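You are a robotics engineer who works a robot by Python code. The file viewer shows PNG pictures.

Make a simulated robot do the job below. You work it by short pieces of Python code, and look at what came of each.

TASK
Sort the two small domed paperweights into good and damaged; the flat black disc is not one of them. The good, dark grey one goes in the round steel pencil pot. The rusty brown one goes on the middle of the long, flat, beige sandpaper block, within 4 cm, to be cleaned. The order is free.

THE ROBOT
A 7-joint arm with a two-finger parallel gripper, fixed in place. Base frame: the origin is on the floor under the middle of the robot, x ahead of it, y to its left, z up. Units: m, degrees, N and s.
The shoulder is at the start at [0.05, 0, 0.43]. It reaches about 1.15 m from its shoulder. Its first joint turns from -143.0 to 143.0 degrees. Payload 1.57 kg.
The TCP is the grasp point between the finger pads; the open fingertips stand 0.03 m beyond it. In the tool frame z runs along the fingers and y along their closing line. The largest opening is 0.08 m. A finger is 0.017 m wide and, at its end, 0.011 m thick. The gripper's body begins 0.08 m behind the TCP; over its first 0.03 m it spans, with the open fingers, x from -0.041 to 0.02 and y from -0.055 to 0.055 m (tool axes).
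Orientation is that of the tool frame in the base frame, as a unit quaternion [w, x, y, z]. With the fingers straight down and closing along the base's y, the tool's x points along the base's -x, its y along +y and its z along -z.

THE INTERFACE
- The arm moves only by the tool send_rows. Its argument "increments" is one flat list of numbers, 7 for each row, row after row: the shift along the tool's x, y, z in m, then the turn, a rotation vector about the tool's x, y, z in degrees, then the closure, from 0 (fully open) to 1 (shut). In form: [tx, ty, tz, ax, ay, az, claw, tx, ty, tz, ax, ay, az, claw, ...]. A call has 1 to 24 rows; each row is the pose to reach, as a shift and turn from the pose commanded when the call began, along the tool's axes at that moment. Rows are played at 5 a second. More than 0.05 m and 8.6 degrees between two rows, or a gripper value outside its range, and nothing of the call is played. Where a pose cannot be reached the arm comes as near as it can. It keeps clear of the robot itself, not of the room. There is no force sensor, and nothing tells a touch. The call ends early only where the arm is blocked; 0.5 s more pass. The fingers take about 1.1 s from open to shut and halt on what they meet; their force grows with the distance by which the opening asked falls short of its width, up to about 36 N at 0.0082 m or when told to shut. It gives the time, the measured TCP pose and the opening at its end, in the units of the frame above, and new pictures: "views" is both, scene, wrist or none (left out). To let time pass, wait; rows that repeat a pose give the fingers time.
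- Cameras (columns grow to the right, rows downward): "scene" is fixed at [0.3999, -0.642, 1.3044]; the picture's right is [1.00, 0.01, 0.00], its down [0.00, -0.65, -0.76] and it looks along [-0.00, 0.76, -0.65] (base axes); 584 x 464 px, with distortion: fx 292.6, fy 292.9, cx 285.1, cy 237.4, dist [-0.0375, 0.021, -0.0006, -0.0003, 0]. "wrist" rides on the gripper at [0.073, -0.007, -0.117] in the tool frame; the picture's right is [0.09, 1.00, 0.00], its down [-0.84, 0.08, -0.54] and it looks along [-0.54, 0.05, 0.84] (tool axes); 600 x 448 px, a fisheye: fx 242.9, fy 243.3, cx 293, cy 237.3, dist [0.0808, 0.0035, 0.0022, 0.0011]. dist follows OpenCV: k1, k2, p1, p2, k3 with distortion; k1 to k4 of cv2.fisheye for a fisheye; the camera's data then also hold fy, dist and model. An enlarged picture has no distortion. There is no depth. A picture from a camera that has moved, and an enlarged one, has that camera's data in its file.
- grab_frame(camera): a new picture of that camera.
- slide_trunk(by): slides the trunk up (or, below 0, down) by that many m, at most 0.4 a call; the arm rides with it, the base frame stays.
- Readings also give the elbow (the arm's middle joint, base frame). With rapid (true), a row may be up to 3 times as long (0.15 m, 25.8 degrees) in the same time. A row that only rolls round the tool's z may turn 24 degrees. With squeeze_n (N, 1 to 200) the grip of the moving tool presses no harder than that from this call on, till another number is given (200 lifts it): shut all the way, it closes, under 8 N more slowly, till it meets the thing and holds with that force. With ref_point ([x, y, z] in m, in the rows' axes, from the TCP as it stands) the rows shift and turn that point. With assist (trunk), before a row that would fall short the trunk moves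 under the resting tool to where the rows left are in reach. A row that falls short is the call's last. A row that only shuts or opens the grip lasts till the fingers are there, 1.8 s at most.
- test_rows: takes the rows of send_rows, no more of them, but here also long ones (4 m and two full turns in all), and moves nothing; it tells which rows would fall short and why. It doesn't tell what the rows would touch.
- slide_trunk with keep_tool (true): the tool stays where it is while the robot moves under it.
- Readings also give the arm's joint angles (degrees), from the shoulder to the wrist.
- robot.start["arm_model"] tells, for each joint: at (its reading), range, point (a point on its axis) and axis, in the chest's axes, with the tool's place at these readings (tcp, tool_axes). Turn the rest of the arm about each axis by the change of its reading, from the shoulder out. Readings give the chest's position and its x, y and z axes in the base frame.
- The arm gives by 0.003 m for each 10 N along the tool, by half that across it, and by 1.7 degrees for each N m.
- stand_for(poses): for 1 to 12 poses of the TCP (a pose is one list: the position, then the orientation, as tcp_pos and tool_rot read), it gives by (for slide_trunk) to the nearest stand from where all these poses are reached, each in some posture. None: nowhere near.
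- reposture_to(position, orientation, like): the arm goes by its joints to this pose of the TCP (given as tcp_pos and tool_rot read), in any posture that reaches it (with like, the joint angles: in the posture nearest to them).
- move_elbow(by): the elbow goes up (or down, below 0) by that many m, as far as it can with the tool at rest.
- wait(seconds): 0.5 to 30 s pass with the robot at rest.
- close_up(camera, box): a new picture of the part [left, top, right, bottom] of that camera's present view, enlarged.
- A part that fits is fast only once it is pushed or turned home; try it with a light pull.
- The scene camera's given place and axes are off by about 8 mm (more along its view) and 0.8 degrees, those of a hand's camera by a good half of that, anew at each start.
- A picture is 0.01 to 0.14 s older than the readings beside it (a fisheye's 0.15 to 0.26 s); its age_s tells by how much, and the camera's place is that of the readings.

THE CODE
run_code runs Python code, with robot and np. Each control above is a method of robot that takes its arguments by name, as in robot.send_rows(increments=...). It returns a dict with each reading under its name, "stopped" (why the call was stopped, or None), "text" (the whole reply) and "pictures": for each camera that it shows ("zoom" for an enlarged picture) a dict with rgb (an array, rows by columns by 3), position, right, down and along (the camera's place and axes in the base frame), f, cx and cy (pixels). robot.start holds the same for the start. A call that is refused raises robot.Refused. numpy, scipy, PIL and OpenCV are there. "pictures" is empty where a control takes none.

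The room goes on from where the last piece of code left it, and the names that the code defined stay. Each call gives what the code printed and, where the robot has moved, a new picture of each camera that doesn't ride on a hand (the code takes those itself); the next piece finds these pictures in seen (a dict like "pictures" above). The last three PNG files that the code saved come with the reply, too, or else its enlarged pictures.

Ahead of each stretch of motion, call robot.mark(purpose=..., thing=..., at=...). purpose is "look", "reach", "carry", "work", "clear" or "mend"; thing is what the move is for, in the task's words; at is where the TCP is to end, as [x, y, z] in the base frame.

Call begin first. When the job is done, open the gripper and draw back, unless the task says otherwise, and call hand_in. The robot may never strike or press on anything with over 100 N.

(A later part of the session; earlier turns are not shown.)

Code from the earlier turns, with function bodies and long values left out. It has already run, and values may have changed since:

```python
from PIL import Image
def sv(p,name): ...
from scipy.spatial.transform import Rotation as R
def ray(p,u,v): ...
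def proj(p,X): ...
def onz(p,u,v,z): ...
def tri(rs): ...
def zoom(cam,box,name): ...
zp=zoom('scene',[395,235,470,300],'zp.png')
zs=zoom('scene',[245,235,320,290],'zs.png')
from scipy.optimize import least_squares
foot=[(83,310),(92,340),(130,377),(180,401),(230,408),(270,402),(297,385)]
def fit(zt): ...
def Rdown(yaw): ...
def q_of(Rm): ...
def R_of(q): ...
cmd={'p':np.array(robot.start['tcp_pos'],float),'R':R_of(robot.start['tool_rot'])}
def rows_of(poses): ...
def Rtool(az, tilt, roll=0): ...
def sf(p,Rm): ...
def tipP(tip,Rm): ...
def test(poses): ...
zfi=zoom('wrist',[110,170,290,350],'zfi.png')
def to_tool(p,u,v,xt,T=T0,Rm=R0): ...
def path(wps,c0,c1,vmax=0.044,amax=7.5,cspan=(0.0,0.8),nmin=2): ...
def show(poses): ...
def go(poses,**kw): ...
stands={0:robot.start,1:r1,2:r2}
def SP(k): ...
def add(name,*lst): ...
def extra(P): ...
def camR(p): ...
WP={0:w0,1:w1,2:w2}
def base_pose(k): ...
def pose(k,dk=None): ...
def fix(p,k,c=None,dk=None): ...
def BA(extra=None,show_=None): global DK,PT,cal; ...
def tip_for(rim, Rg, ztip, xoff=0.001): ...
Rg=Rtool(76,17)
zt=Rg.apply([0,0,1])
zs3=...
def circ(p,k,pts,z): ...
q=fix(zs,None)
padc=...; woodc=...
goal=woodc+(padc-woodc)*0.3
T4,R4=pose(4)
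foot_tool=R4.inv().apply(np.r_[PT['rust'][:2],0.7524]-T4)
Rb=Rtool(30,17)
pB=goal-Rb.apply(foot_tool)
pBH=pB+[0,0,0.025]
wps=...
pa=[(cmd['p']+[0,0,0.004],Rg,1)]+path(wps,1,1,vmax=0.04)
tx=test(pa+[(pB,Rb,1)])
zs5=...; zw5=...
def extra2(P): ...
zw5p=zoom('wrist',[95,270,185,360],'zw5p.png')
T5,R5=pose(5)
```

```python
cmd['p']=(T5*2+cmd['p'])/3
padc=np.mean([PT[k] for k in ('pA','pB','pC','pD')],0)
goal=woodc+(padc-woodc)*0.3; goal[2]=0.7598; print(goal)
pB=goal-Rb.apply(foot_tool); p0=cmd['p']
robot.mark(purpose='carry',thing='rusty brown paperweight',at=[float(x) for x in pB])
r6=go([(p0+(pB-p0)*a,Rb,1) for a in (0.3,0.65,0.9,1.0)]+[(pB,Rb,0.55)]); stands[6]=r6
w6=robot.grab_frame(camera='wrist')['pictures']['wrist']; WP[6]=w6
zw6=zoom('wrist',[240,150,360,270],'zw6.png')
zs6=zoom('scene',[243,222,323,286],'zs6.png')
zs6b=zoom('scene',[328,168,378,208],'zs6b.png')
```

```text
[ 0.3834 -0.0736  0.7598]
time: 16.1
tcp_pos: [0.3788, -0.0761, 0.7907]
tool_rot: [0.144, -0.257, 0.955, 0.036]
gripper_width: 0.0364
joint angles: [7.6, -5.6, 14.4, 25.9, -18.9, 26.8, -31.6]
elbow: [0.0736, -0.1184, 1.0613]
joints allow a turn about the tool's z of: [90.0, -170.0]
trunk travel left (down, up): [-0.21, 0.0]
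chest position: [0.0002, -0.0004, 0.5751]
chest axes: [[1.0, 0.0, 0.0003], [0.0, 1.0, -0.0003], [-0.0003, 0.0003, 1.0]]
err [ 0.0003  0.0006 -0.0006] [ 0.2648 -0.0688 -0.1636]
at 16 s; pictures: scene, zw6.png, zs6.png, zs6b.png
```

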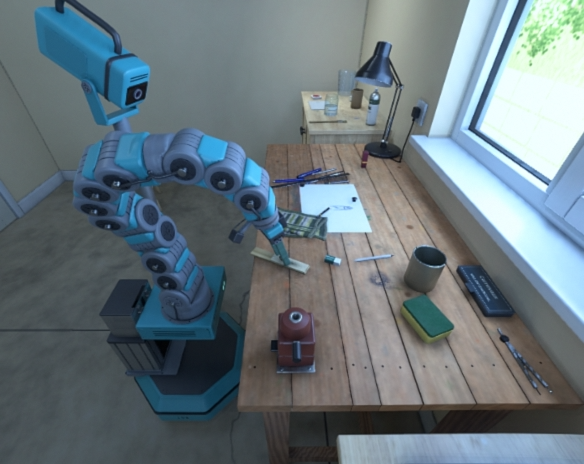

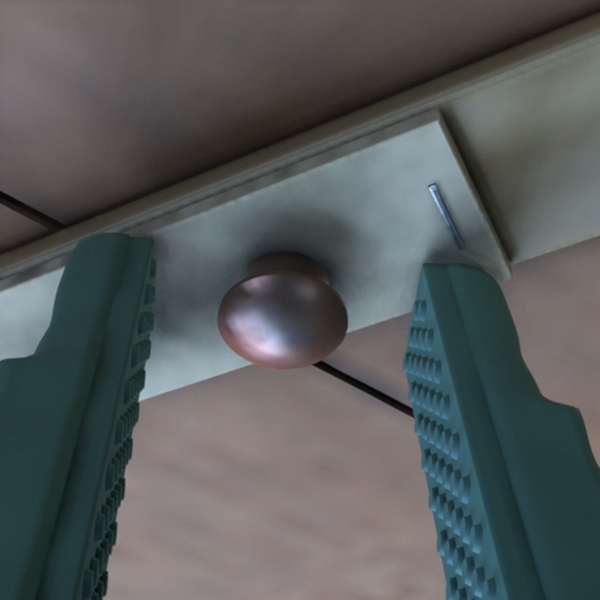

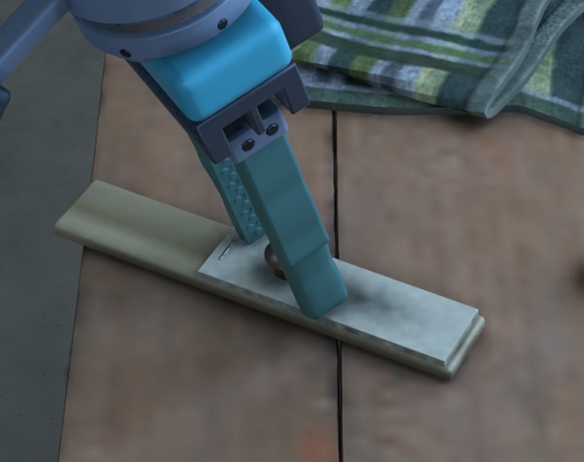

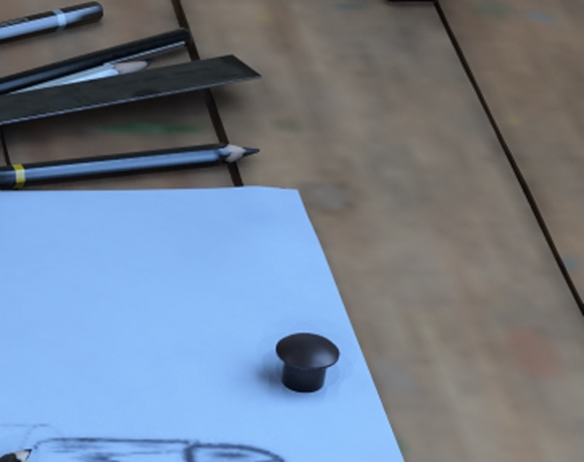

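```python
dark=onz(fix(zs6b,None),307.5,352,PT['dark'][2]); print('dark',dark, onz(fix(zs3,None),294.5,349,PT['dark'][2]))
rimS=[(151,120),(160,95),(190,76),(230,71),(280,79),(330,99),(370,129),(394,172),(386,204),(355,223),(315,229),(260,221),(210,199),(170,164)]
rimI=[(160,122),(168,98),(195,83),(230,78),(280,86),(330,106),(365,133),(385,172),(378,199),(350,216),(315,221),(260,212),(212,191),(176,159)]
rimW=[(115,399),(135,389),(180,387),(250,394),(320,407),(375,424),(340,450),(270,446),(200,435),(140,417)]
footW=[(283,122),(310,112),(350,112),(400,121),(450,138),(490,162)]
def circ_res(q,pts,c,r,z):
    a=np.linspace(0,2*np.pi,720); C=np.c_[c[0]+r*np.cos(a),c[1]+r*np.sin(a),np.full_like(a,z)]
    out=[]
    for u,v in pts:
        o,d=ray(q,u,v); e=np.linalg.norm(np.cross(C-o,d),axis=1); i=e.argmin()
        t=np.array([-np.sin(a[i]),np.cos(a[i]),0]); n=np.cross(t,d); n/=np.linalg.norm(n); out.append((C[i]-o)@n)
    return out
qs=fix(zp,None); qw=fix(zw5p,5)
def rs(x): return circ_res(qs,rimS,x[:2],x[2],x[3])+circ_res(qs,rimI,x[:2],x[4],x[3])+circ_res(qw,rimW,x[:2],x[2],x[3])+circ_res(qs,foot,x[:2],x[2],x[5])+circ_res(qw,footW,x[:2],x[2],x[5])
s=least_squares(rs,[0.735,-0.145,0.038,0.838,0.035,0.749],x_scale=0.001,diff_step=1e-4); print(s.x,np.abs(s.fun).max()); potfit=s.x
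lift=(cmd['p']+[0,0,0.03],Rb,0.55)
for t in (4,6,8,10,12):
    Rm=Rtool(21,t); print('dark',t,test([lift,([0.52,0.1,0.84],Rtool(22,16),0.55),(tipP([dark[0],dark[1],0.768],Rm),Rm,0.55),(tipP([dark[0],dark[1],0.755],Rm),Rm,0.55)])[:100])
for z,ts in ((0.86,(24,26,28,30)),(0.84,(22,24,26)),(0.80,(16,18,20,22)),(0.76,(10,12,14,16))):
  for t in ts:
    Rm=Rtool(-12,t); print('pot',z,t,test([lift,([0.62,-0.12,0.89],Rtool(-12,28),0.55),(tipP([0.737,-0.145,z],Rm),Rm,0.55)])[:110])
```

```text
dark [0.6353 0.2297 0.7616] [0.6316 0.2314 0.7616]
[ 0.7321 -0.1463  0.0381  0.8373  0.0348  0.748 ] 0.0011254598118189572
dark 4 would fall short: row 3 (row 3: joint 6 at its end (1 is at the shoulder); short by 0.006 m and 0.0 
dark 6 every row is in reach
dark 8 every row is in reach
dark 10 every row is in reach
dark 12 every row is in reach
pot 0.86 24 every row is in reach
pot 0.86 26 every row is in reach
pot 0.86 28 every row is in reach
pot 0.86 30 every row is in reach
pot 0.84 22 every row is in reach
pot 0.84 24 every row is in reach
pot 0.84 26 every row is in reach
pot 0.8 16 would fall short: row 3 (row 3: joint 6 at its end (1 is at the shoulder); short by 0.008 m and 1.0 degrees; n
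pot 0.8 18 every row is in reach
pot 0.8 20 every row is in reach
pot 0.8 22 every row is in reach
pot 0.76 10 would fall short: row 3 (row 3: joint 6 at its end (1 is at the shoulder); short by 0.02 m and 2.0 degrees; no
pot 0.76 12 would fall short: row 3 (row 3: joint 6 at its end (1 is at the shoulder); short by 0.006 m and 1.0 degrees; n
pot 0.76 14 every row is in reach
pot 0.76 16 every row is in reach
at 16 s; pictures: scene
```

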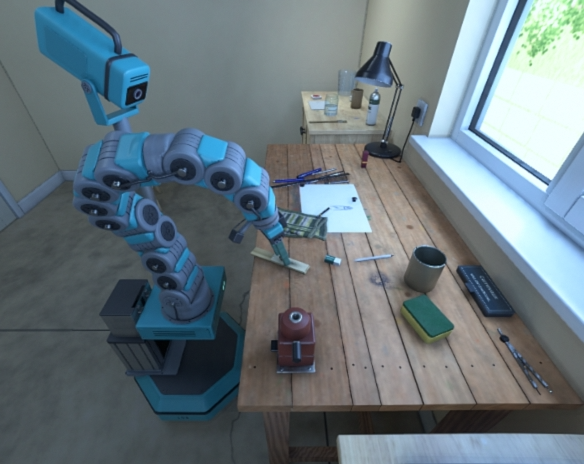

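```python
T6,R6=pose(6); cmd['p']=(T6+cmd['p']*2)/3
Rd=Rtool(21,11); zd=Rd.apply([0,0,1])
tipD=tip_for(dark,Rd,0.7562); tipM=tipD-zd*0.014
wps=[(cmd['p']+[-0.002,-0.001,0.022],Rb),(cmd['p']+[0.04,0.05,0.052],Rtool(28,17)),(tipP([0.53,0.105,0.818],Rtool(24,16)),Rtool(24,16)),(tipP(tipD+[-0.022,-0.018,0.042],Rtool(21,13.5)),Rtool(21,13.5)),(tipP(tipM,Rd),Rd)]
pa=path(wps,0.55,0.55,vmax=0.042); show(pa); tx=test(pa+[(tipP(tipD,Rd),Rd,0.55)]); print(tx)
if tx.startswith('every'):
    robot.mark(purpose='reach',thing='dark grey paperweight',at=[float(x) for x in tipP(tipD,Rd)])
    r7=go(pa); stands[7]=r7
    w7=robot.grab_frame(camera='wrist')['pictures']['wrist']; WP[7]=w7; sv(w7,'w7.png')
    zw7=zoom('wrist',[245,155,355,265],'zw7.png')
    zs7=zoom('scene',[328,175,378,215],'zs7.png')
```

```text
[ 0.3769 -0.0774  0.8038] tip [ 0.3845 -0.073   0.7751] lean 17.0 c 0.55
[ 0.3846 -0.0678  0.8275] tip [ 0.3922 -0.0635  0.7988] lean 17.0 c 0.55
[ 0.4088 -0.0384  0.8409] tip [ 0.4166 -0.0342  0.8122] lean 17.0 c 0.55
[ 0.4344 -0.0071  0.8441] tip [ 0.4422 -0.0031  0.8154] lean 17.0 c 0.55
[0.46   0.0243 0.8455] tip [0.4678 0.0282 0.8168] lean 16.8 c 0.55
[0.4856 0.0559 0.8464] tip [0.4933 0.0595 0.8176] lean 16.5 c 0.55
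[0.5111 0.0875 0.8468] tip [0.5187 0.0909 0.818 ] lean 16.2 c 0.55
[0.5362 0.1193 0.8463] tip [0.5437 0.1226 0.8175] lean 15.8 c 0.55
[0.5605 0.1517 0.8431] tip [0.5678 0.1547 0.8141] lean 15.3 c 0.55
[0.5849 0.1834 0.8368] tip [0.592  0.1862 0.8077] lean 14.6 c 0.55
[0.6112 0.2123 0.8258] tip [0.6176 0.2148 0.7966] lean 13.3 c 0.55
[0.6247 0.2239 0.8072] tip [0.6304 0.2261 0.7778] lean 11.7 c 0.55
[0.6294 0.2274 0.7994] tip [0.6347 0.2295 0.7699] lean 11.0 c 0.55
every row is in reach
time: 19.7
tcp_pos: [0.6326, 0.2276, 0.8004]
tool_rot: [0.097, -0.182, 0.978, 0.014]
gripper_width: 0.0364
joint angles: [-15.0, 11.7, -3.4, 7.7, 5.8, 34.1, 0.2]
elbow: [0.3621, 0.1218, 1.024]
joints allow a turn about the tool's z of: [170.0, -170.0]
trunk travel left (down, up): [-0.21, 0.0]
chest position: [0.0003, 0.0009, 0.5734]
chest axes: [[1.0, 0.0, -0.002], [0.0, 1.0, -0.0019], [0.002, 0.0019, 1.0]]
err [0.0032 0.0002 0.001 ] [ 0.4383 -0.2442 -0.1258]
at 20 s; pictures: scene, w7.png, zw7.png, zs7.png
```

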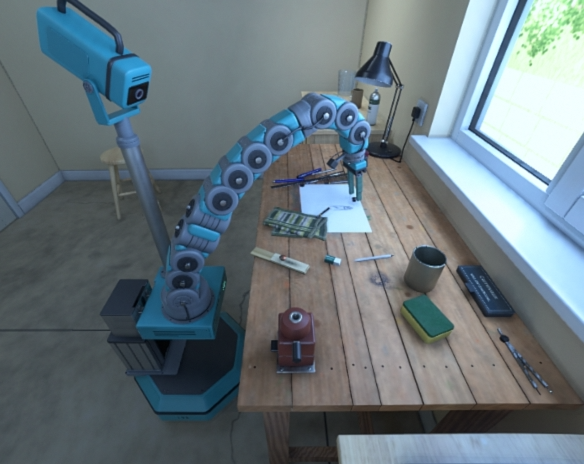

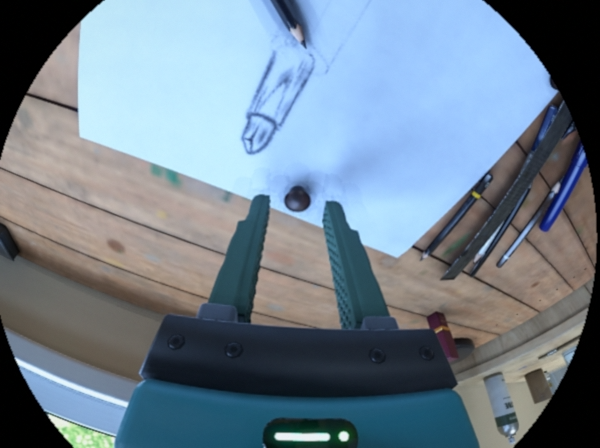

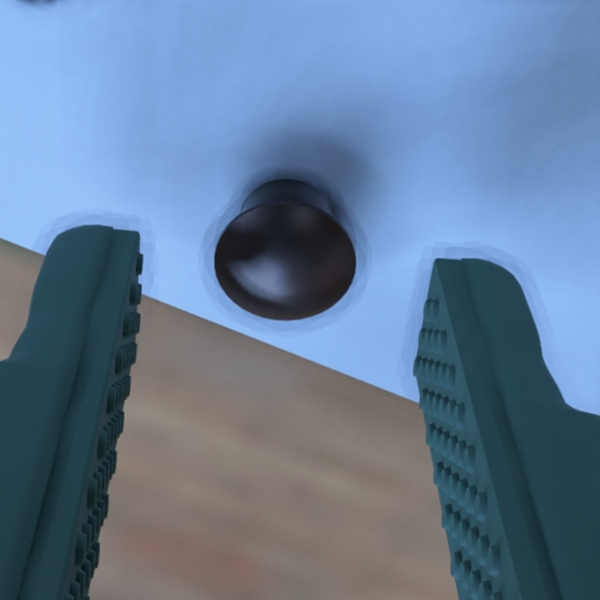

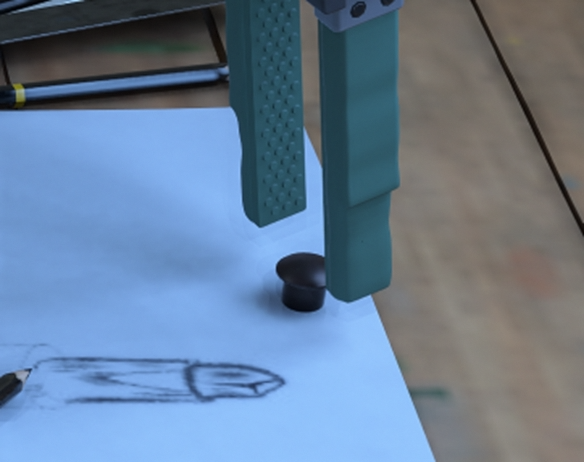

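```python
add('dark2',(zw7,7,285.5,261),(zs6b,None,307.5,352))
add(('tool',7,(0.0085,0.019,0.03)),(zs7,None,260,227,3),(zw7,7,435,258,3))
add(('tool',7,(0.0085,-0.019,0.03)),(zw7,7,140,231,3))
add(('tool',7,(-0.0085,0.019,0.03)),(zs7,None,305,209,3))
add('ptip',(w7,7,421,260)); add('ruler',(w7,7,440,279))
add('dtip2',(w7,7,250,153),(zs7,None,285,382))
add('rustB',(zw6,6,283,319)); add('staple',(zw6,6,446,216,3)); add('pD',(zw6,6,439,118,3)); add('pA',(zw6,6,511,277,3))
def extra3(P):
    return extra2(P)+[(P['dark2'][2]-P['dark'][2])/0.0003,(P['dtip2'][2]-P['dtip'][2])/0.0003,(P['rustB'][2]-P['pA'][2]-0.008)/0.001]
BA(extra3,show_=['pA','nail','dtip','dtip2','dark','dark2','rust','rustB'])
T,Rm=pose(7); print(T,cmd['p'],'tip',T+Rm.apply([0,0,0.03]), (cmd['R'].inv()*Rm).as_rotvec(degrees=True))
print('rim in tool',Rm.inv().apply(PT['dark2']-T))
q=fix(zw7,7); print('dia',np.linalg.norm(onz(q,214.5,260,PT['dark2'][2])-onz(q,356,263,PT['dark2'][2])))
for h in (0.750,0.752,0.754): print(h,proj(fix(zs6b,None),[PT['dark2'][0]-0.001,PT['dark2'][1]-0.0064,h]),proj(q,[PT['dark2'][0]-0.006,PT['dark2'][1]-0.0023,h]))
```

```text
scene rot [ 0.9325  0.2495 -0.4361] t [-0.0073 -0.0041  0.0027]
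wrist rot [ 0.1372 -0.0162 -0.0442] t [-0.0001 -0.0021 -0.0028] cost 19.042532999752986
dark [0.6321 0.2309 0.7617] [0.0005 0.0007 0.001 ]
dark2 [0.6365 0.2294 0.7618] [0.0008 0.0007 0.001 ]
dtip [0.6193 0.187  0.7512] [0.0009 0.0009 0.0011]
dtip2 [0.6222 0.1858 0.7512] [0.001  0.0009 0.0011]
nail [ 0.331  -0.3675  0.7485] [0.0009 0.0008 0.0011]
pA [ 0.3649 -0.0471  0.7583] [0.0006 0.0008 0.001 ]
rust [0.642  0.341  0.7606] [0.0006 0.0012 0.0012]
rustB [ 0.3848 -0.0726  0.7663] [0.0011 0.0009 0.0014]
  big ('tool', 2, (0.0085, 0.02, 0.03)) 2 [-1.5773 -0.43  ]
[0.6317 0.2273 0.8002] [0.6294 0.2274 0.7994] tip [0.6372 0.2292 0.7707] [ 0.382  -0.2573 -0.0853]
rim in tool [0.0023 0.0005 0.0387]
dia 0.019186875018182507
0.75 [305.7592 396.8243] [291.6119 173.2776]
0.752 [306.7187 391.2595] [291.4685 181.0537]
0.754 [307.6806 385.6808] [291.3227 188.9595]
at 20 s; pictures: none, as the robot has not moved
```

```python
cmd['p']=T.copy(); cmd['R']=Rm; Rd=Rm
tipD=tip_for(PT['dark2'],Rd,0.7561,xoff=0.0005); pD=tipP(tipD,Rd); p0=cmd['p']; print(tipD)
robot.mark(purpose='reach',thing='dark grey paperweight',at=[float(x) for x in pD])
r8=go([(p0+(pD-p0)*a,Rd,0.55) for a in (0.4,0.8,1.0)]+[(pD,Rd,1.0)],squeeze_n=14); stands[8]=r8
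w8=robot.grab_frame(camera='wrist')['pictures']['wrist']; WP[8]=w8
zw8=zoom('wrist',[245,155,355,265],'zw8.png')
zs8=zoom('scene',[328,175,378,215],'zs8.png')
```

```text
[0.6381 0.2299 0.7561]
time: 22.1
tcp_pos: [0.6309, 0.2278, 0.7834]
tool_rot: [0.094, -0.182, 0.979, 0.017]
gripper_width: 0.0182
joint angles: [-15.1, 11.5, -3.5, 8.9, 6.0, 32.9, 0.1]
elbow: [0.3627, 0.1245, 1.0189]
joints allow a turn about the tool's z of: [170.0, -170.0]
trunk travel left (down, up): [-0.21, 0.0]
chest position: [0.0004, 0.0009, 0.5734]
chest axes: [[1.0, 0.0, -0.002], [0.0, 1.0, -0.002], [0.002, 0.002, 1.0]]
err [-0.0016 -0.0002 -0.0021] [-0.3409  0.298   0.0185]
at 22 s; pictures: scene, zw8.png, zs8.png
```

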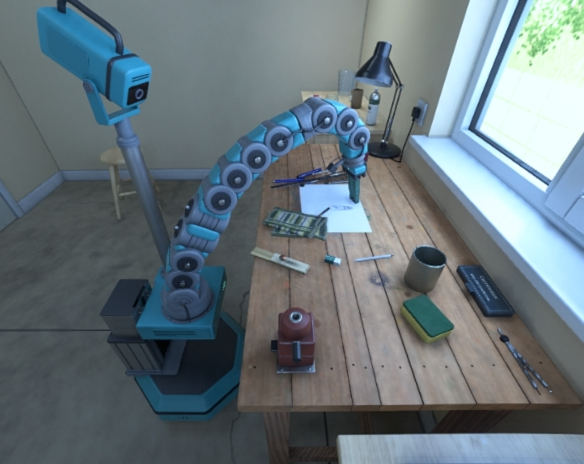

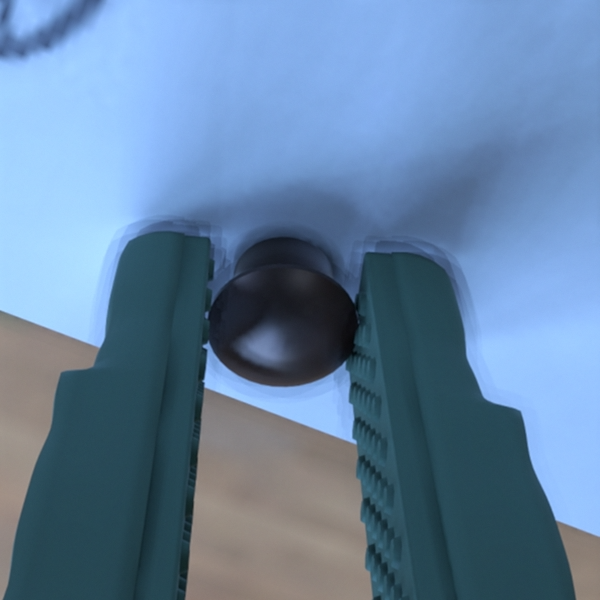

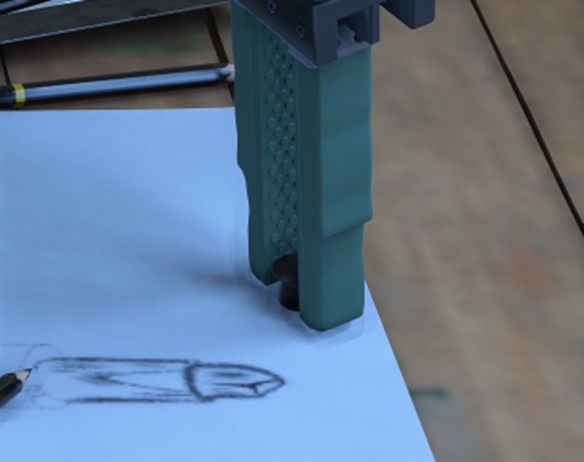

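```python
print([to_tool(zfi,235,447,x) for x in (0.012,0.016,0.02)], to_tool(zfi,170,392,0.011),to_tool(zfi,108,472,0.011),to_tool(zfi,268,402,0.011))
def hand_pts(h):
    P=[]
    for x0,th,z0,z1_ in ((0.0085,0.011,-0.005,0.03),(0.009,0.0145,-0.063,-0.005),(0.011,0.016,-0.08,-0.063)):
        for z in np.linspace(z0,z1_,30):
            for sx in (-1,1):
                for sy in (-1,1): P.append([sx*x0,sy*(h+th),z])
    return np.array(P)
def clear_(tip,Rm,h,c=None):
    c=potfit[:2] if c is None else c
    W=tipP(tip,Rm)+Rm.apply(hand_pts(h)); rad=np.linalg.norm(W[:,:2]-c,axis=1); up=np.maximum(W[:,2]-potfit[3],0); d=potfit[4]-rad
    cl=np.where(up>0,np.hypot(np.maximum(d,0),up),d)
    body=(tipP(tip,Rm)+Rm.apply([0.02,0,-0.078]))[2]-potfit[3]
    return cl.min(),body
azp=-12; er=np.array([np.cos(np.radians(azp)),np.sin(np.radians(azp))])
for z in (0.85,0.83,0.81,0.79,0.775,0.765,0.76):
    t=14.5+(z-0.76)*100; Rm=Rtool(azp,t); row=[]
    for h in (0.0096,0.012):
        best=max((clear_([*(potfit[:2]+er*o),z],Rm,h)[0],o) for o in np.arange(-0.005,0.025,0.0005)); row+=list(best)
    print(z,t,np.array(row),clear_([*potfit[:2],z],Rm,0.01)[1])
```

```text
[array([ 0.012 , -0.0407, -0.0726]), array([ 0.016 , -0.0385, -0.0755]), array([ 0.02  , -0.0362, -0.0785])] [ 0.011  -0.0518 -0.0651] [ 0.011  -0.052  -0.0757] [ 0.011  -0.0406 -0.0656]
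0.85 23.499999999999996 [0.017  0.008  0.0151 0.008 ] 0.10381001095605369
0.83 21.499999999999993 [0.0117 0.002  0.0096 0.002 ] 0.08589757710853796
0.81 19.500000000000004 [0.0084 0.0085 0.0065 0.0085] 0.06787164815424518
0.79 17.500000000000004 [0.0069 0.0105 0.0049 0.011 ] 0.04972981899168827
0.775 16.0 [0.006  0.0115 0.0042 0.012 ] 0.036046020345963825
0.765 15.0 [0.0056 0.0125 0.0038 0.0125] 0.02688611263813423
0.76 14.5 [0.0054 0.0125 0.0035 0.013 ] 0.022294849380712023
at 22 s; pictures: none, as the robot has not moved
```

```python
T8,R8=pose(8); print(T8,cmd['p'])
foot2=R8.inv().apply(np.r_[PT['dark2'][:2],0.7517]-(T8+cmd['p'])/2); print(foot2)
cmd['p']=(T8+cmd['p'])/2; cmd['R']=cmd['R']*R.from_rotvec((cmd['R'].inv()*R8).as_rotvec()/2)
Rp=Rtool(azp,25); tipPH=np.r_[potfit[:2]+er*0.0,0.853]
wps=[(cmd['p']+[0,-0.001,0.014],cmd['R']),(tipP([0.645,0.16,0.825],Rtool(16,18)),Rtool(16,18)),(tipP([0.675,0.01,0.868],Rtool(2,24)),Rtool(2,24)),(tipP([0.715,-0.115,0.869],Rtool(-9.5,26)),Rtool(-9.5,26)),(tipP(tipPH,Rp),Rp)]
pa=[(cmd['p']+[0,0,0.004],cmd['R'],1)]+path(wps,1,1,vmax=0.04); show(pa); tx=test(pa); print(tx)
if tx.startswith('every'):
    robot.mark(purpose='carry',thing='dark grey paperweight',at=[float(x) for x in pa[-1][0]])
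    r9=go(pa); stands[9]=r9
    w9=robot.grab_frame(camera='wrist')['pictures']['wrist']; WP[9]=w9; sv(w9,'w9.png')
    zw9=zoom('wrist',[215,95,385,265],'zw9.png')
    zs9=zoom('scene',[390,220,470,300],'zs9.png')
```

```text
[0.6315 0.2284 0.7835] [0.6325 0.228  0.7855]
[ 0.0017 -0.0005  0.0331]
[0.632  0.2282 0.7885] tip [0.6375 0.2302 0.7591] lean 11.1 c 1.00
[0.632  0.2274 0.7971] tip [0.6375 0.2294 0.7677] lean 11.1 c 1.00
[0.6326 0.2132 0.821 ] tip [0.6388 0.2153 0.7917] lean 12.6 c 1.00
[0.6345 0.1803 0.8426] tip [0.6424 0.1827 0.8137] lean 16.1 c 1.00
[0.6373 0.1446 0.8593] tip [0.6466 0.1472 0.8309] lean 18.8 c 1.00
[0.6424 0.1084 0.874 ] tip [0.6527 0.1106 0.846 ] lean 20.6 c 1.00
[0.6492 0.0714 0.886 ] tip [0.6604 0.073  0.8582] lean 22.2 c 1.00
[0.6573 0.0335 0.8937] tip [0.6692 0.0344 0.8662] lean 23.4 c 1.00
[ 0.6663 -0.0049  0.8955] tip [ 0.6787 -0.0047  0.8682] lean 24.3 c 1.00
[ 0.6768 -0.043   0.8958] tip [ 0.6895 -0.0436  0.8686] lean 25.2 c 1.00
[ 0.6891 -0.0805  0.8959] tip [ 0.7021 -0.082   0.8689] lean 25.8 c 1.00
[ 0.704  -0.117   0.8955] tip [ 0.7169 -0.1193  0.8686] lean 26.0 c 1.00
[ 0.7153 -0.1368  0.885 ] tip [ 0.7278 -0.1394  0.8579] lean 25.3 c 1.00
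[ 0.7197 -0.1437  0.8802] tip [ 0.7321 -0.1463  0.853 ] lean 25.0 c 1.00
every row is in reach
time: 25.5
tcp_pos: [0.7197, -0.1415, 0.8791]
tool_rot: [0.214, 0.101, 0.971, -0.024]
gripper_width: 0.0182
joint angles: [3.1, 14.6, 4.2, 0.9, -7.1, 35.7, -2.1]
elbow: [0.3993, -0.0686, 1.0109]
joints allow a turn about the tool's z of: [180.0, -180.0]
trunk travel left (down, up): [-0.21, 0.0]
chest position: [0.0006, -0.0004, 0.5743]
chest axes: [[1.0, 0.0, -0.0023], [0.0, 1.0, -0.0004], [0.0023, 0.0004, 1.0]]
err [ 0.      0.0022 -0.0011] [ 0.1417  0.122  -0.1548]
at 26 s; pictures: scene, w9.png, zw9.png, zs9.png
```

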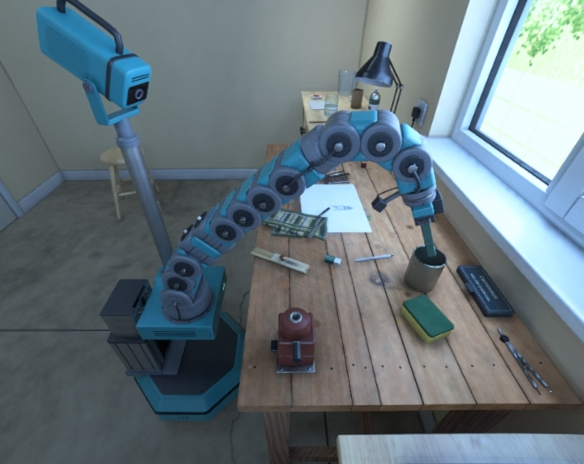

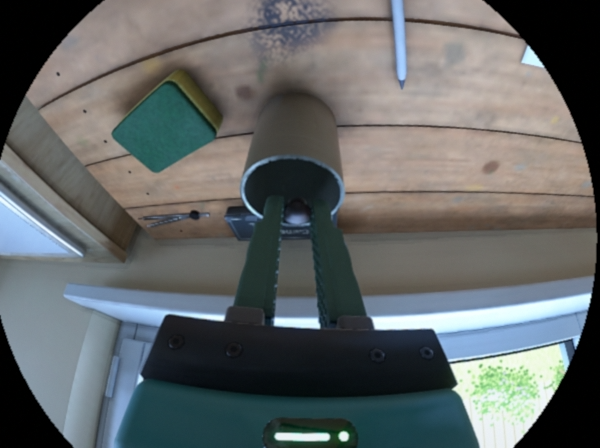

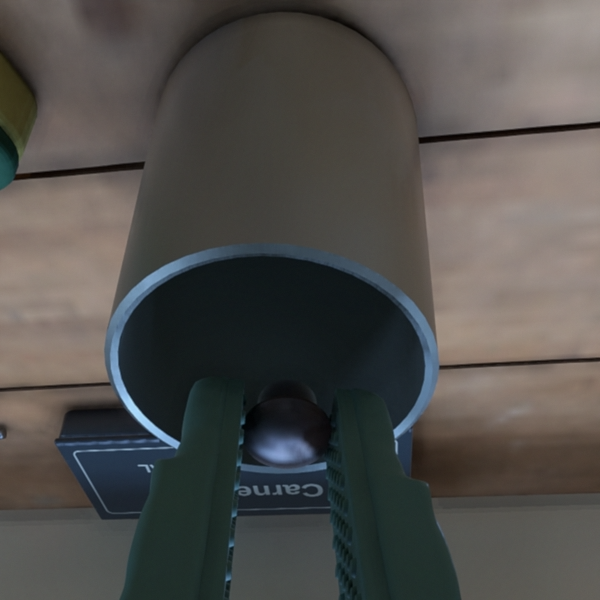

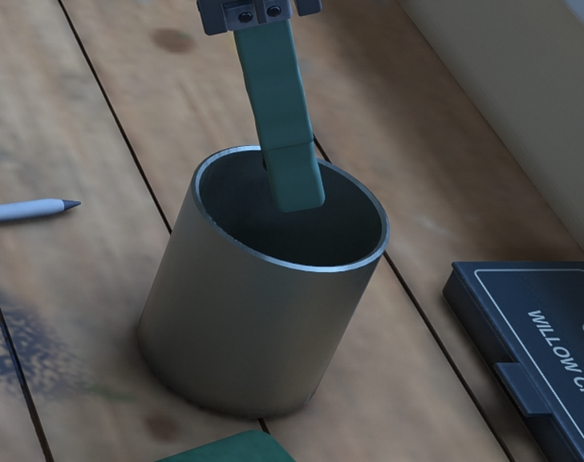

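```python
img=zw9['rgb'].astype(float)
Image.fromarray(np.clip((img/255)**0.5*300,0,255).astype(np.uint8)).save('zw9b.png')
rimO9=[(105,350),(115,310),(150,275),(200,251),(260,243),(320,250),(380,274),(420,311),(439,362),(430,400),(122,402),(150,432)]
rimI9=[(118,355),(128,316),(160,286),(205,264),(260,256),(320,264),(375,287),(410,320),(425,365),(415,402),(135,402),(280,467)]
foot9=[(165,85),(200,38),(240,17),(285,11),(330,18),(375,45),(405,85)]
add(('tool',9,(0,-0.0186,0.03)),(zs9,None,303,210,5))
BA(extra3,show_=['nail'])
q9=fix(zw9,9); qs=fix(zp,None); qw=fix(zw5p,5)
def rs9(x): return circ_res(q9,rimO9,x[:2],x[2],x[3])+circ_res(q9,rimI9,x[:2],x[4],x[3])+circ_res(q9,foot9,x[:2],x[2],x[5])
def rsall(x): return rs9(x)+rs(x)
s=least_squares(rsall,potfit,x_scale=0.001,diff_step=1e-4); print('all',s.x,np.abs(s.fun).max()); pall=s.x
s=least_squares(lambda y:rs9([y[0],y[1],pall[2],y[2],y[3],y[4]]),pall[[0,1,3,4,5]],x_scale=0.001,diff_step=1e-4); print('wrist only',s.x,np.abs(s.fun).max()); p9=s.x
T9,R9=pose(9); print(T9,cmd['p'],'tip',T9+R9.apply([0,0,0.03]),(cmd['R'].inv()*R9).as_rotvec(degrees=True))
for yy in (-0.0099,0.0099): print(proj(q9,T9+R9.apply([0.0085,yy,0.03])))
```

```text
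scene rot [ 0.8953  0.2213 -0.4246] t [-0.0074 -0.004   0.0033]
wrist rot [ 0.1436 -0.0222 -0.0504] t [-0.0001 -0.0021 -0.0028] cost 19.10860291905937
nail [ 0.331  -0.3676  0.7485] [0.0009 0.0008 0.0011]
  big ('tool', 2, (0.0085, 0.02, 0.03)) 2 [-1.5784 -0.428 ]
all [ 0.7326 -0.1475  0.0377  0.8388  0.0347  0.749 ] 0.0015272633577241266
wrist only [ 0.7327 -0.148   0.8389  0.0346  0.7501] 0.0003710952129260066
[ 0.7198 -0.1414  0.8787] [ 0.7197 -0.1437  0.8802] tip [ 0.7322 -0.1441  0.8515] [ 0.0666  0.0562 -0.1498]
[243.5158 379.7538]
[335.8605 387.8695]
at 26 s; pictures: zw9b.png
```

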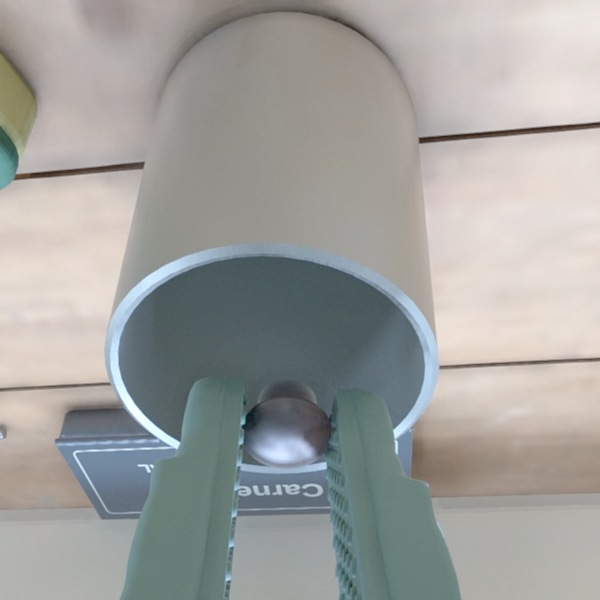

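```python
potfit=np.array([p9[0],p9[1],pall[2],p9[2],p9[3],0.7495])
cmd['p']=T9.copy(); cmd['R']=R9
def potpose(z,h=0.0096):
    t=14.8+(z-0.76)*105; Rm=Rtool(azp,t)
    o=np.interp(z,[0.76,0.775,0.79,0.81,0.83,0.85],[0.013,0.012,0.0105,0.0075,0.003,0.0005])
    tip=np.r_[potfit[:2]+er*o,z]; return tipP(tip,Rm),Rm,clear_(tip,Rm,h)[0]
pa=[]
for z in (0.845,0.833,0.817,0.801,0.786,0.773,0.765,0.7605):
    p,Rm,cl=potpose(z); pa.append((p,Rm,1.0)); print(z,round(cl,4),round(potpose(z,0.012)[2],4))
tx=test(pa); print(tx)
if tx.startswith('every'):
    robot.mark(purpose='carry',thing='dark grey paperweight',at=[float(x) for x in pa[-1][0]])
    r10=go(pa); stands[10]=r10
    w10=robot.grab_frame(camera='wrist')['pictures']['wrist']; WP[10]=w10; sv(w10,'w10.png')
    zw10=zoom('wrist',[185,170,415,400],'zw10.png')
    zs10=zoom('scene',[390,220,470,300],'zs10.png')
```

```text
0.845 0.0133 0.011
0.833 0.0115 0.0094
0.817 0.0098 0.0078
0.801 0.0068 0.0048
0.786 0.006 0.004
0.773 0.0055 0.0035
0.765 0.0052 0.0032
0.7605 0.0051 0.0032
every row is in reach
time: 28.2
tcp_pos: [0.7376, -0.1514, 0.7908]
tool_rot: [0.132, 0.102, 0.986, -0.014]
gripper_width: 0.0182
joint angles: [7.4, 17.7, 2.7, -0.1, -3.4, 37.3, -2.0]
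elbow: [0.451, -0.0828, 0.9625]
joints allow a turn about the tool's z of: [170.0, -170.0]
trunk travel left (down, up): [-0.21, 0.0]
chest position: [0.0015, -0.0021, 0.5761]
chest axes: [[1.0, 0.0, -0.0026], [0.0, 1.0, -0.0003], [0.0026, 0.0003, 1.0]]
err [-0.0003 -0.0023  0.0013] [-0.0098 -0.4018 -0.1864]
at 28 s; pictures: scene, w10.png, zw10.png, zs10.png
```

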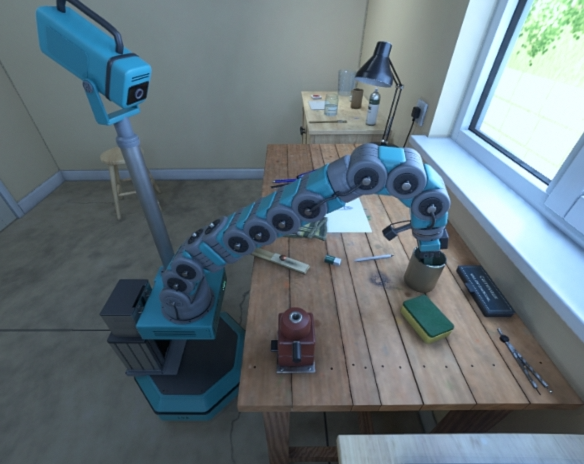

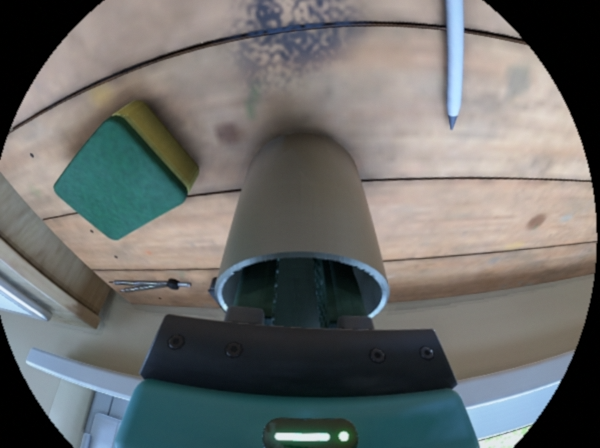

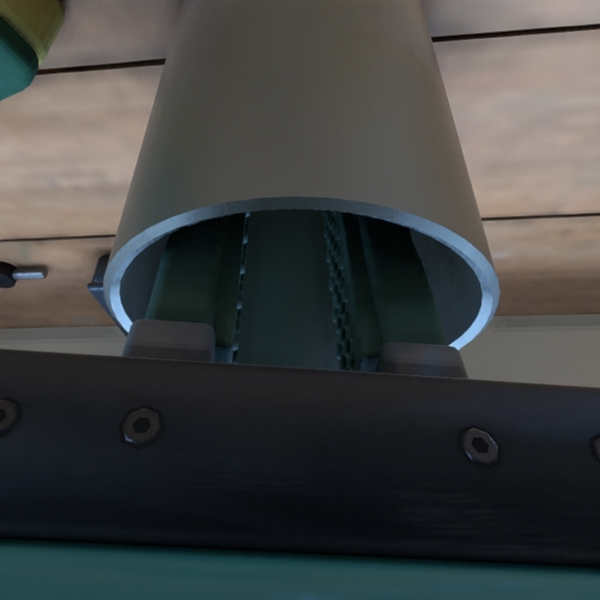

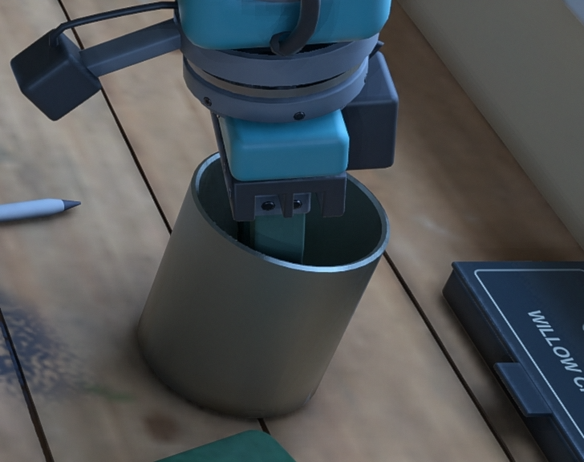

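```python
q10=fix(zw10,10); T10,R10=pose(10)
rimO=[(103,285),(112,258),(150,227),(200,207),(250,198),(300,196),(350,200),(400,210),(450,231),(485,260),(499,295),(488,325),(115,320)]
rimI=[(120,290),(128,264),(165,235),(210,218),(255,210),(300,209),(350,213),(400,224),(445,244),(472,268),(482,295),(470,325)]
s=least_squares(lambda y:circ_res(q10,rimO,y[:2],potfit[2],y[2])+circ_res(q10,rimI,y[:2],y[3],y[2]),potfit[[0,1,3,4]],x_scale=0.001,diff_step=1e-4); print(s.x,np.abs(s.fun).max()); p10=s.x
tip=T10+R10.apply([0,0,0.03]); print('tip',tip,'foot',T10+R10.apply(foot2))
for h in (0.0093,0.0115,0.012): print(h,clear_(tip,R10,h,p10[:2]))
et=np.array([-er[1],er[0]]); print('radial,lateral',(tip[:2]-p10[:2])@er,(tip[:2]-p10[:2])@et)
```

```text
[ 0.7328 -0.1477  0.839   0.0347] 0.00025130552357669286
tip [ 0.7457 -0.1524  0.7613] foot [ 0.7448 -0.1527  0.7579]
0.0093 (np.float64(0.003529700053142626), np.float64(0.021292574791747176))
0.0115 (np.float64(0.0018967518325037846), np.float64(0.021292574791747176))
0.012 (np.float64(0.0014692853894864096), np.float64(0.021292574791747176))
radial,lateral 0.013557173189526013 -0.0019120441123871336
at 28 s; pictures: none, as the robot has not moved
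```

```python
cmd['p']=T10.copy(); cmd['R']=R10
potfit[:2]=p10[:2]
prel=T10+np.r_[et*0.0017-er*0.0005,-0.002]
print(clear_(prel+R10.apply([0,0,0.03]),R10,0.0117))
cr=0.708
down=[(prel,R10,1.0),(prel,R10,cr)]
up=[]
for z in (0.767,0.779,0.794,0.811,0.829,0.848):
    p,Rm,cl=potpose(z,0.0117); up.append((p,Rm,cr)); print(z,round(cl,4))
for z,t,o,c in ((0.872,27.5,0.001,cr),(0.90,31,0.003,0.4),(0.925,34.5,0.006,0.1),(0.942,37,0.008,0.0),(0.95,38,0.009,0.0)):
    Rm=Rtool(azp,t); up.append((tipP(np.r_[potfit[:2]+er*o,z],Rm),Rm,c))
tx=test(down+up); print(tx)
if tx.startswith('every'):
    robot.mark(purpose='clear',thing='dark grey paperweight',at=[float(x) for x in up[-1][0]])
    r11=go(down+up); stands[11]=r11
    w11=robot.grab_frame(camera='wrist')['pictures']['wrist']; WP[11]=w11; sv(w11,'w11.png')
    u,v=proj(fix(w11,11),[potfit[0],potfit[1],0.835])
    zw11=zoom('wrist',[int(u-50),int(max(0,v-55)),int(u+50),int(v+45)],'zw11.png')
    Image.fromarray(np.clip((zw11['rgb']/255.)**0.5*300,0,255).astype(np.uint8)).save('zw11b.png')
```

```text
(np.float64(0.002600711039462772), np.float64(0.019292574791747175))
0.767 0.0035
0.779 0.004
0.794 0.0046
0.811 0.0056
0.829 0.0094
0.848 0.0122
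every row is in reach
time: 32.0
tcp_pos: [0.7238, -0.1462, 0.9721]
tool_rot: [0.319, 0.101, 0.942, -0.031]
gripper_width: 0.0799
joint angles: [14.2, 15.7, -0.8, -4.0, 1.8, 37.2, 0.7]
elbow: [0.3921, -0.0762, 1.0201]
joints allow a turn about the tool's z of: [170.0, -170.0]
trunk travel left (down, up): [-0.211, -0.001]
chest position: [0.0013, -0.0021, 0.5766]
chest axes: [[1.0, 0.0, -0.0023], [0.0, 1.0, -0.0003], [0.0023, 0.0003, 1.0]]
err [ 0.0002 -0.0005 -0.0015] [-0.1985  0.6199  0.3084]
at 32 s; pictures: scene, w11.png, zw11.png, zw11b.png
```

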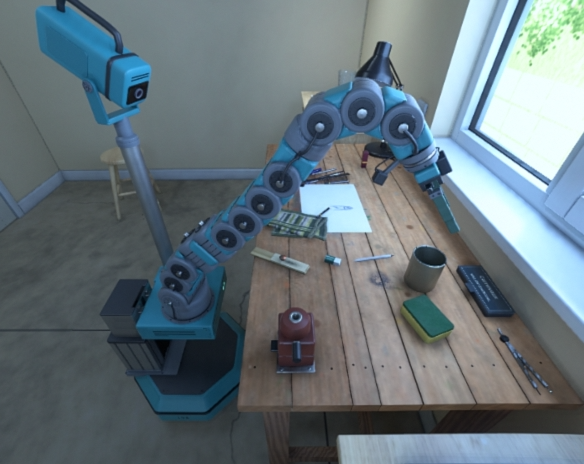

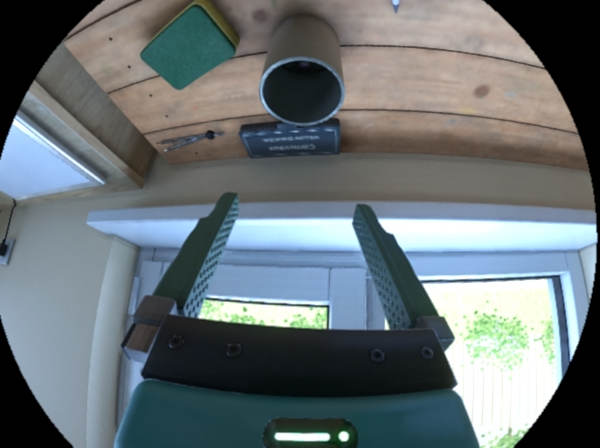

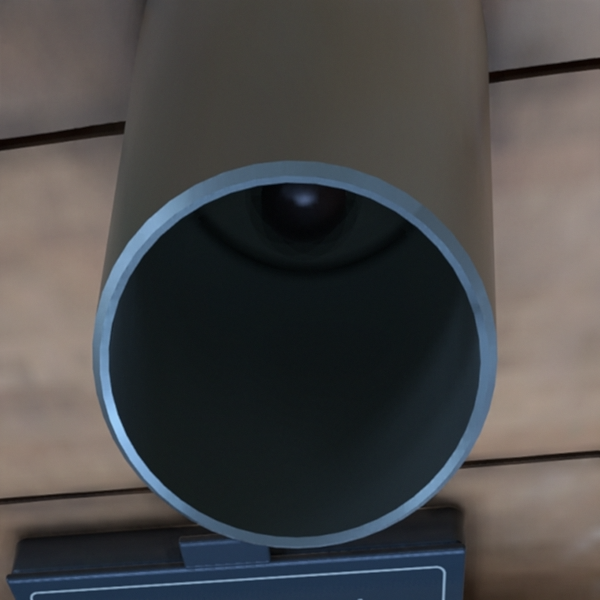

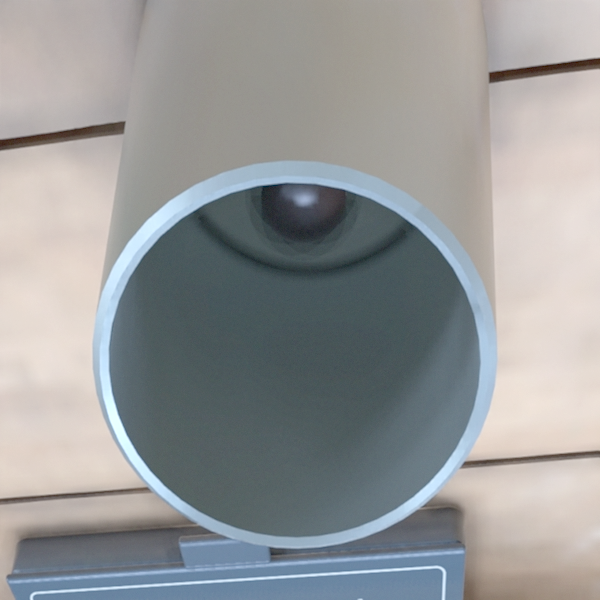

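```python
ze=zoom('scene',[245,235,320,290],'ze.png')
zall=zoom('scene',[230,130,560,420],'zall.png')
z0=np.array(Image.open('z0.png')).astype(float)
Image.fromarray(np.clip(np.abs(zall['rgb']-z0)*4,0,255).astype(np.uint8)).save('diff.png')
print('to wood centre',np.linalg.norm(PT['rustB'][:2]-woodc[:2]),'to pad centre',np.linalg.norm(PT['rustB'][:2]-padc[:2]),proj(fix(ze,None),PT['rustB']))
```

```text
to wood centre 0.010162801821818451 to pad centre 0.020959250606462868 [292.0642 190.138 ]
at 32 s; pictures: ze.png, zall.png, diff.png
```

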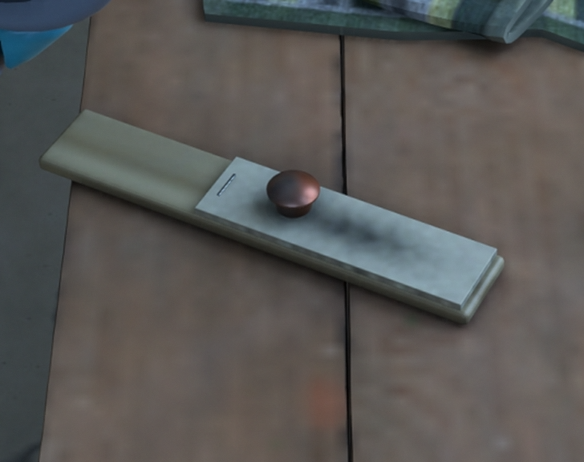

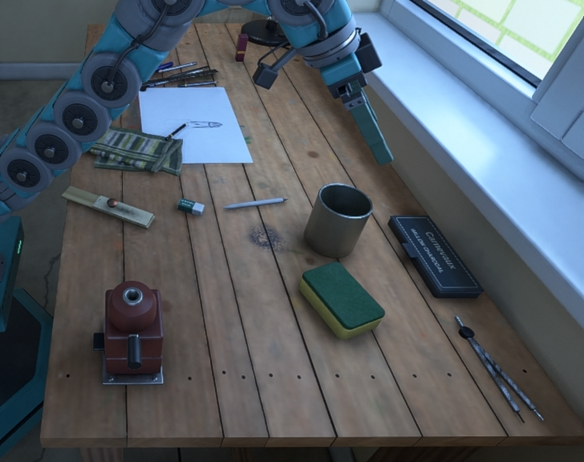

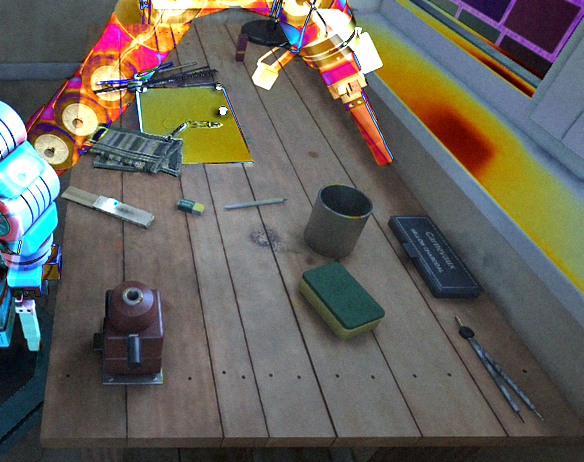

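Request:
hand_in()

```text
Handed in.
```

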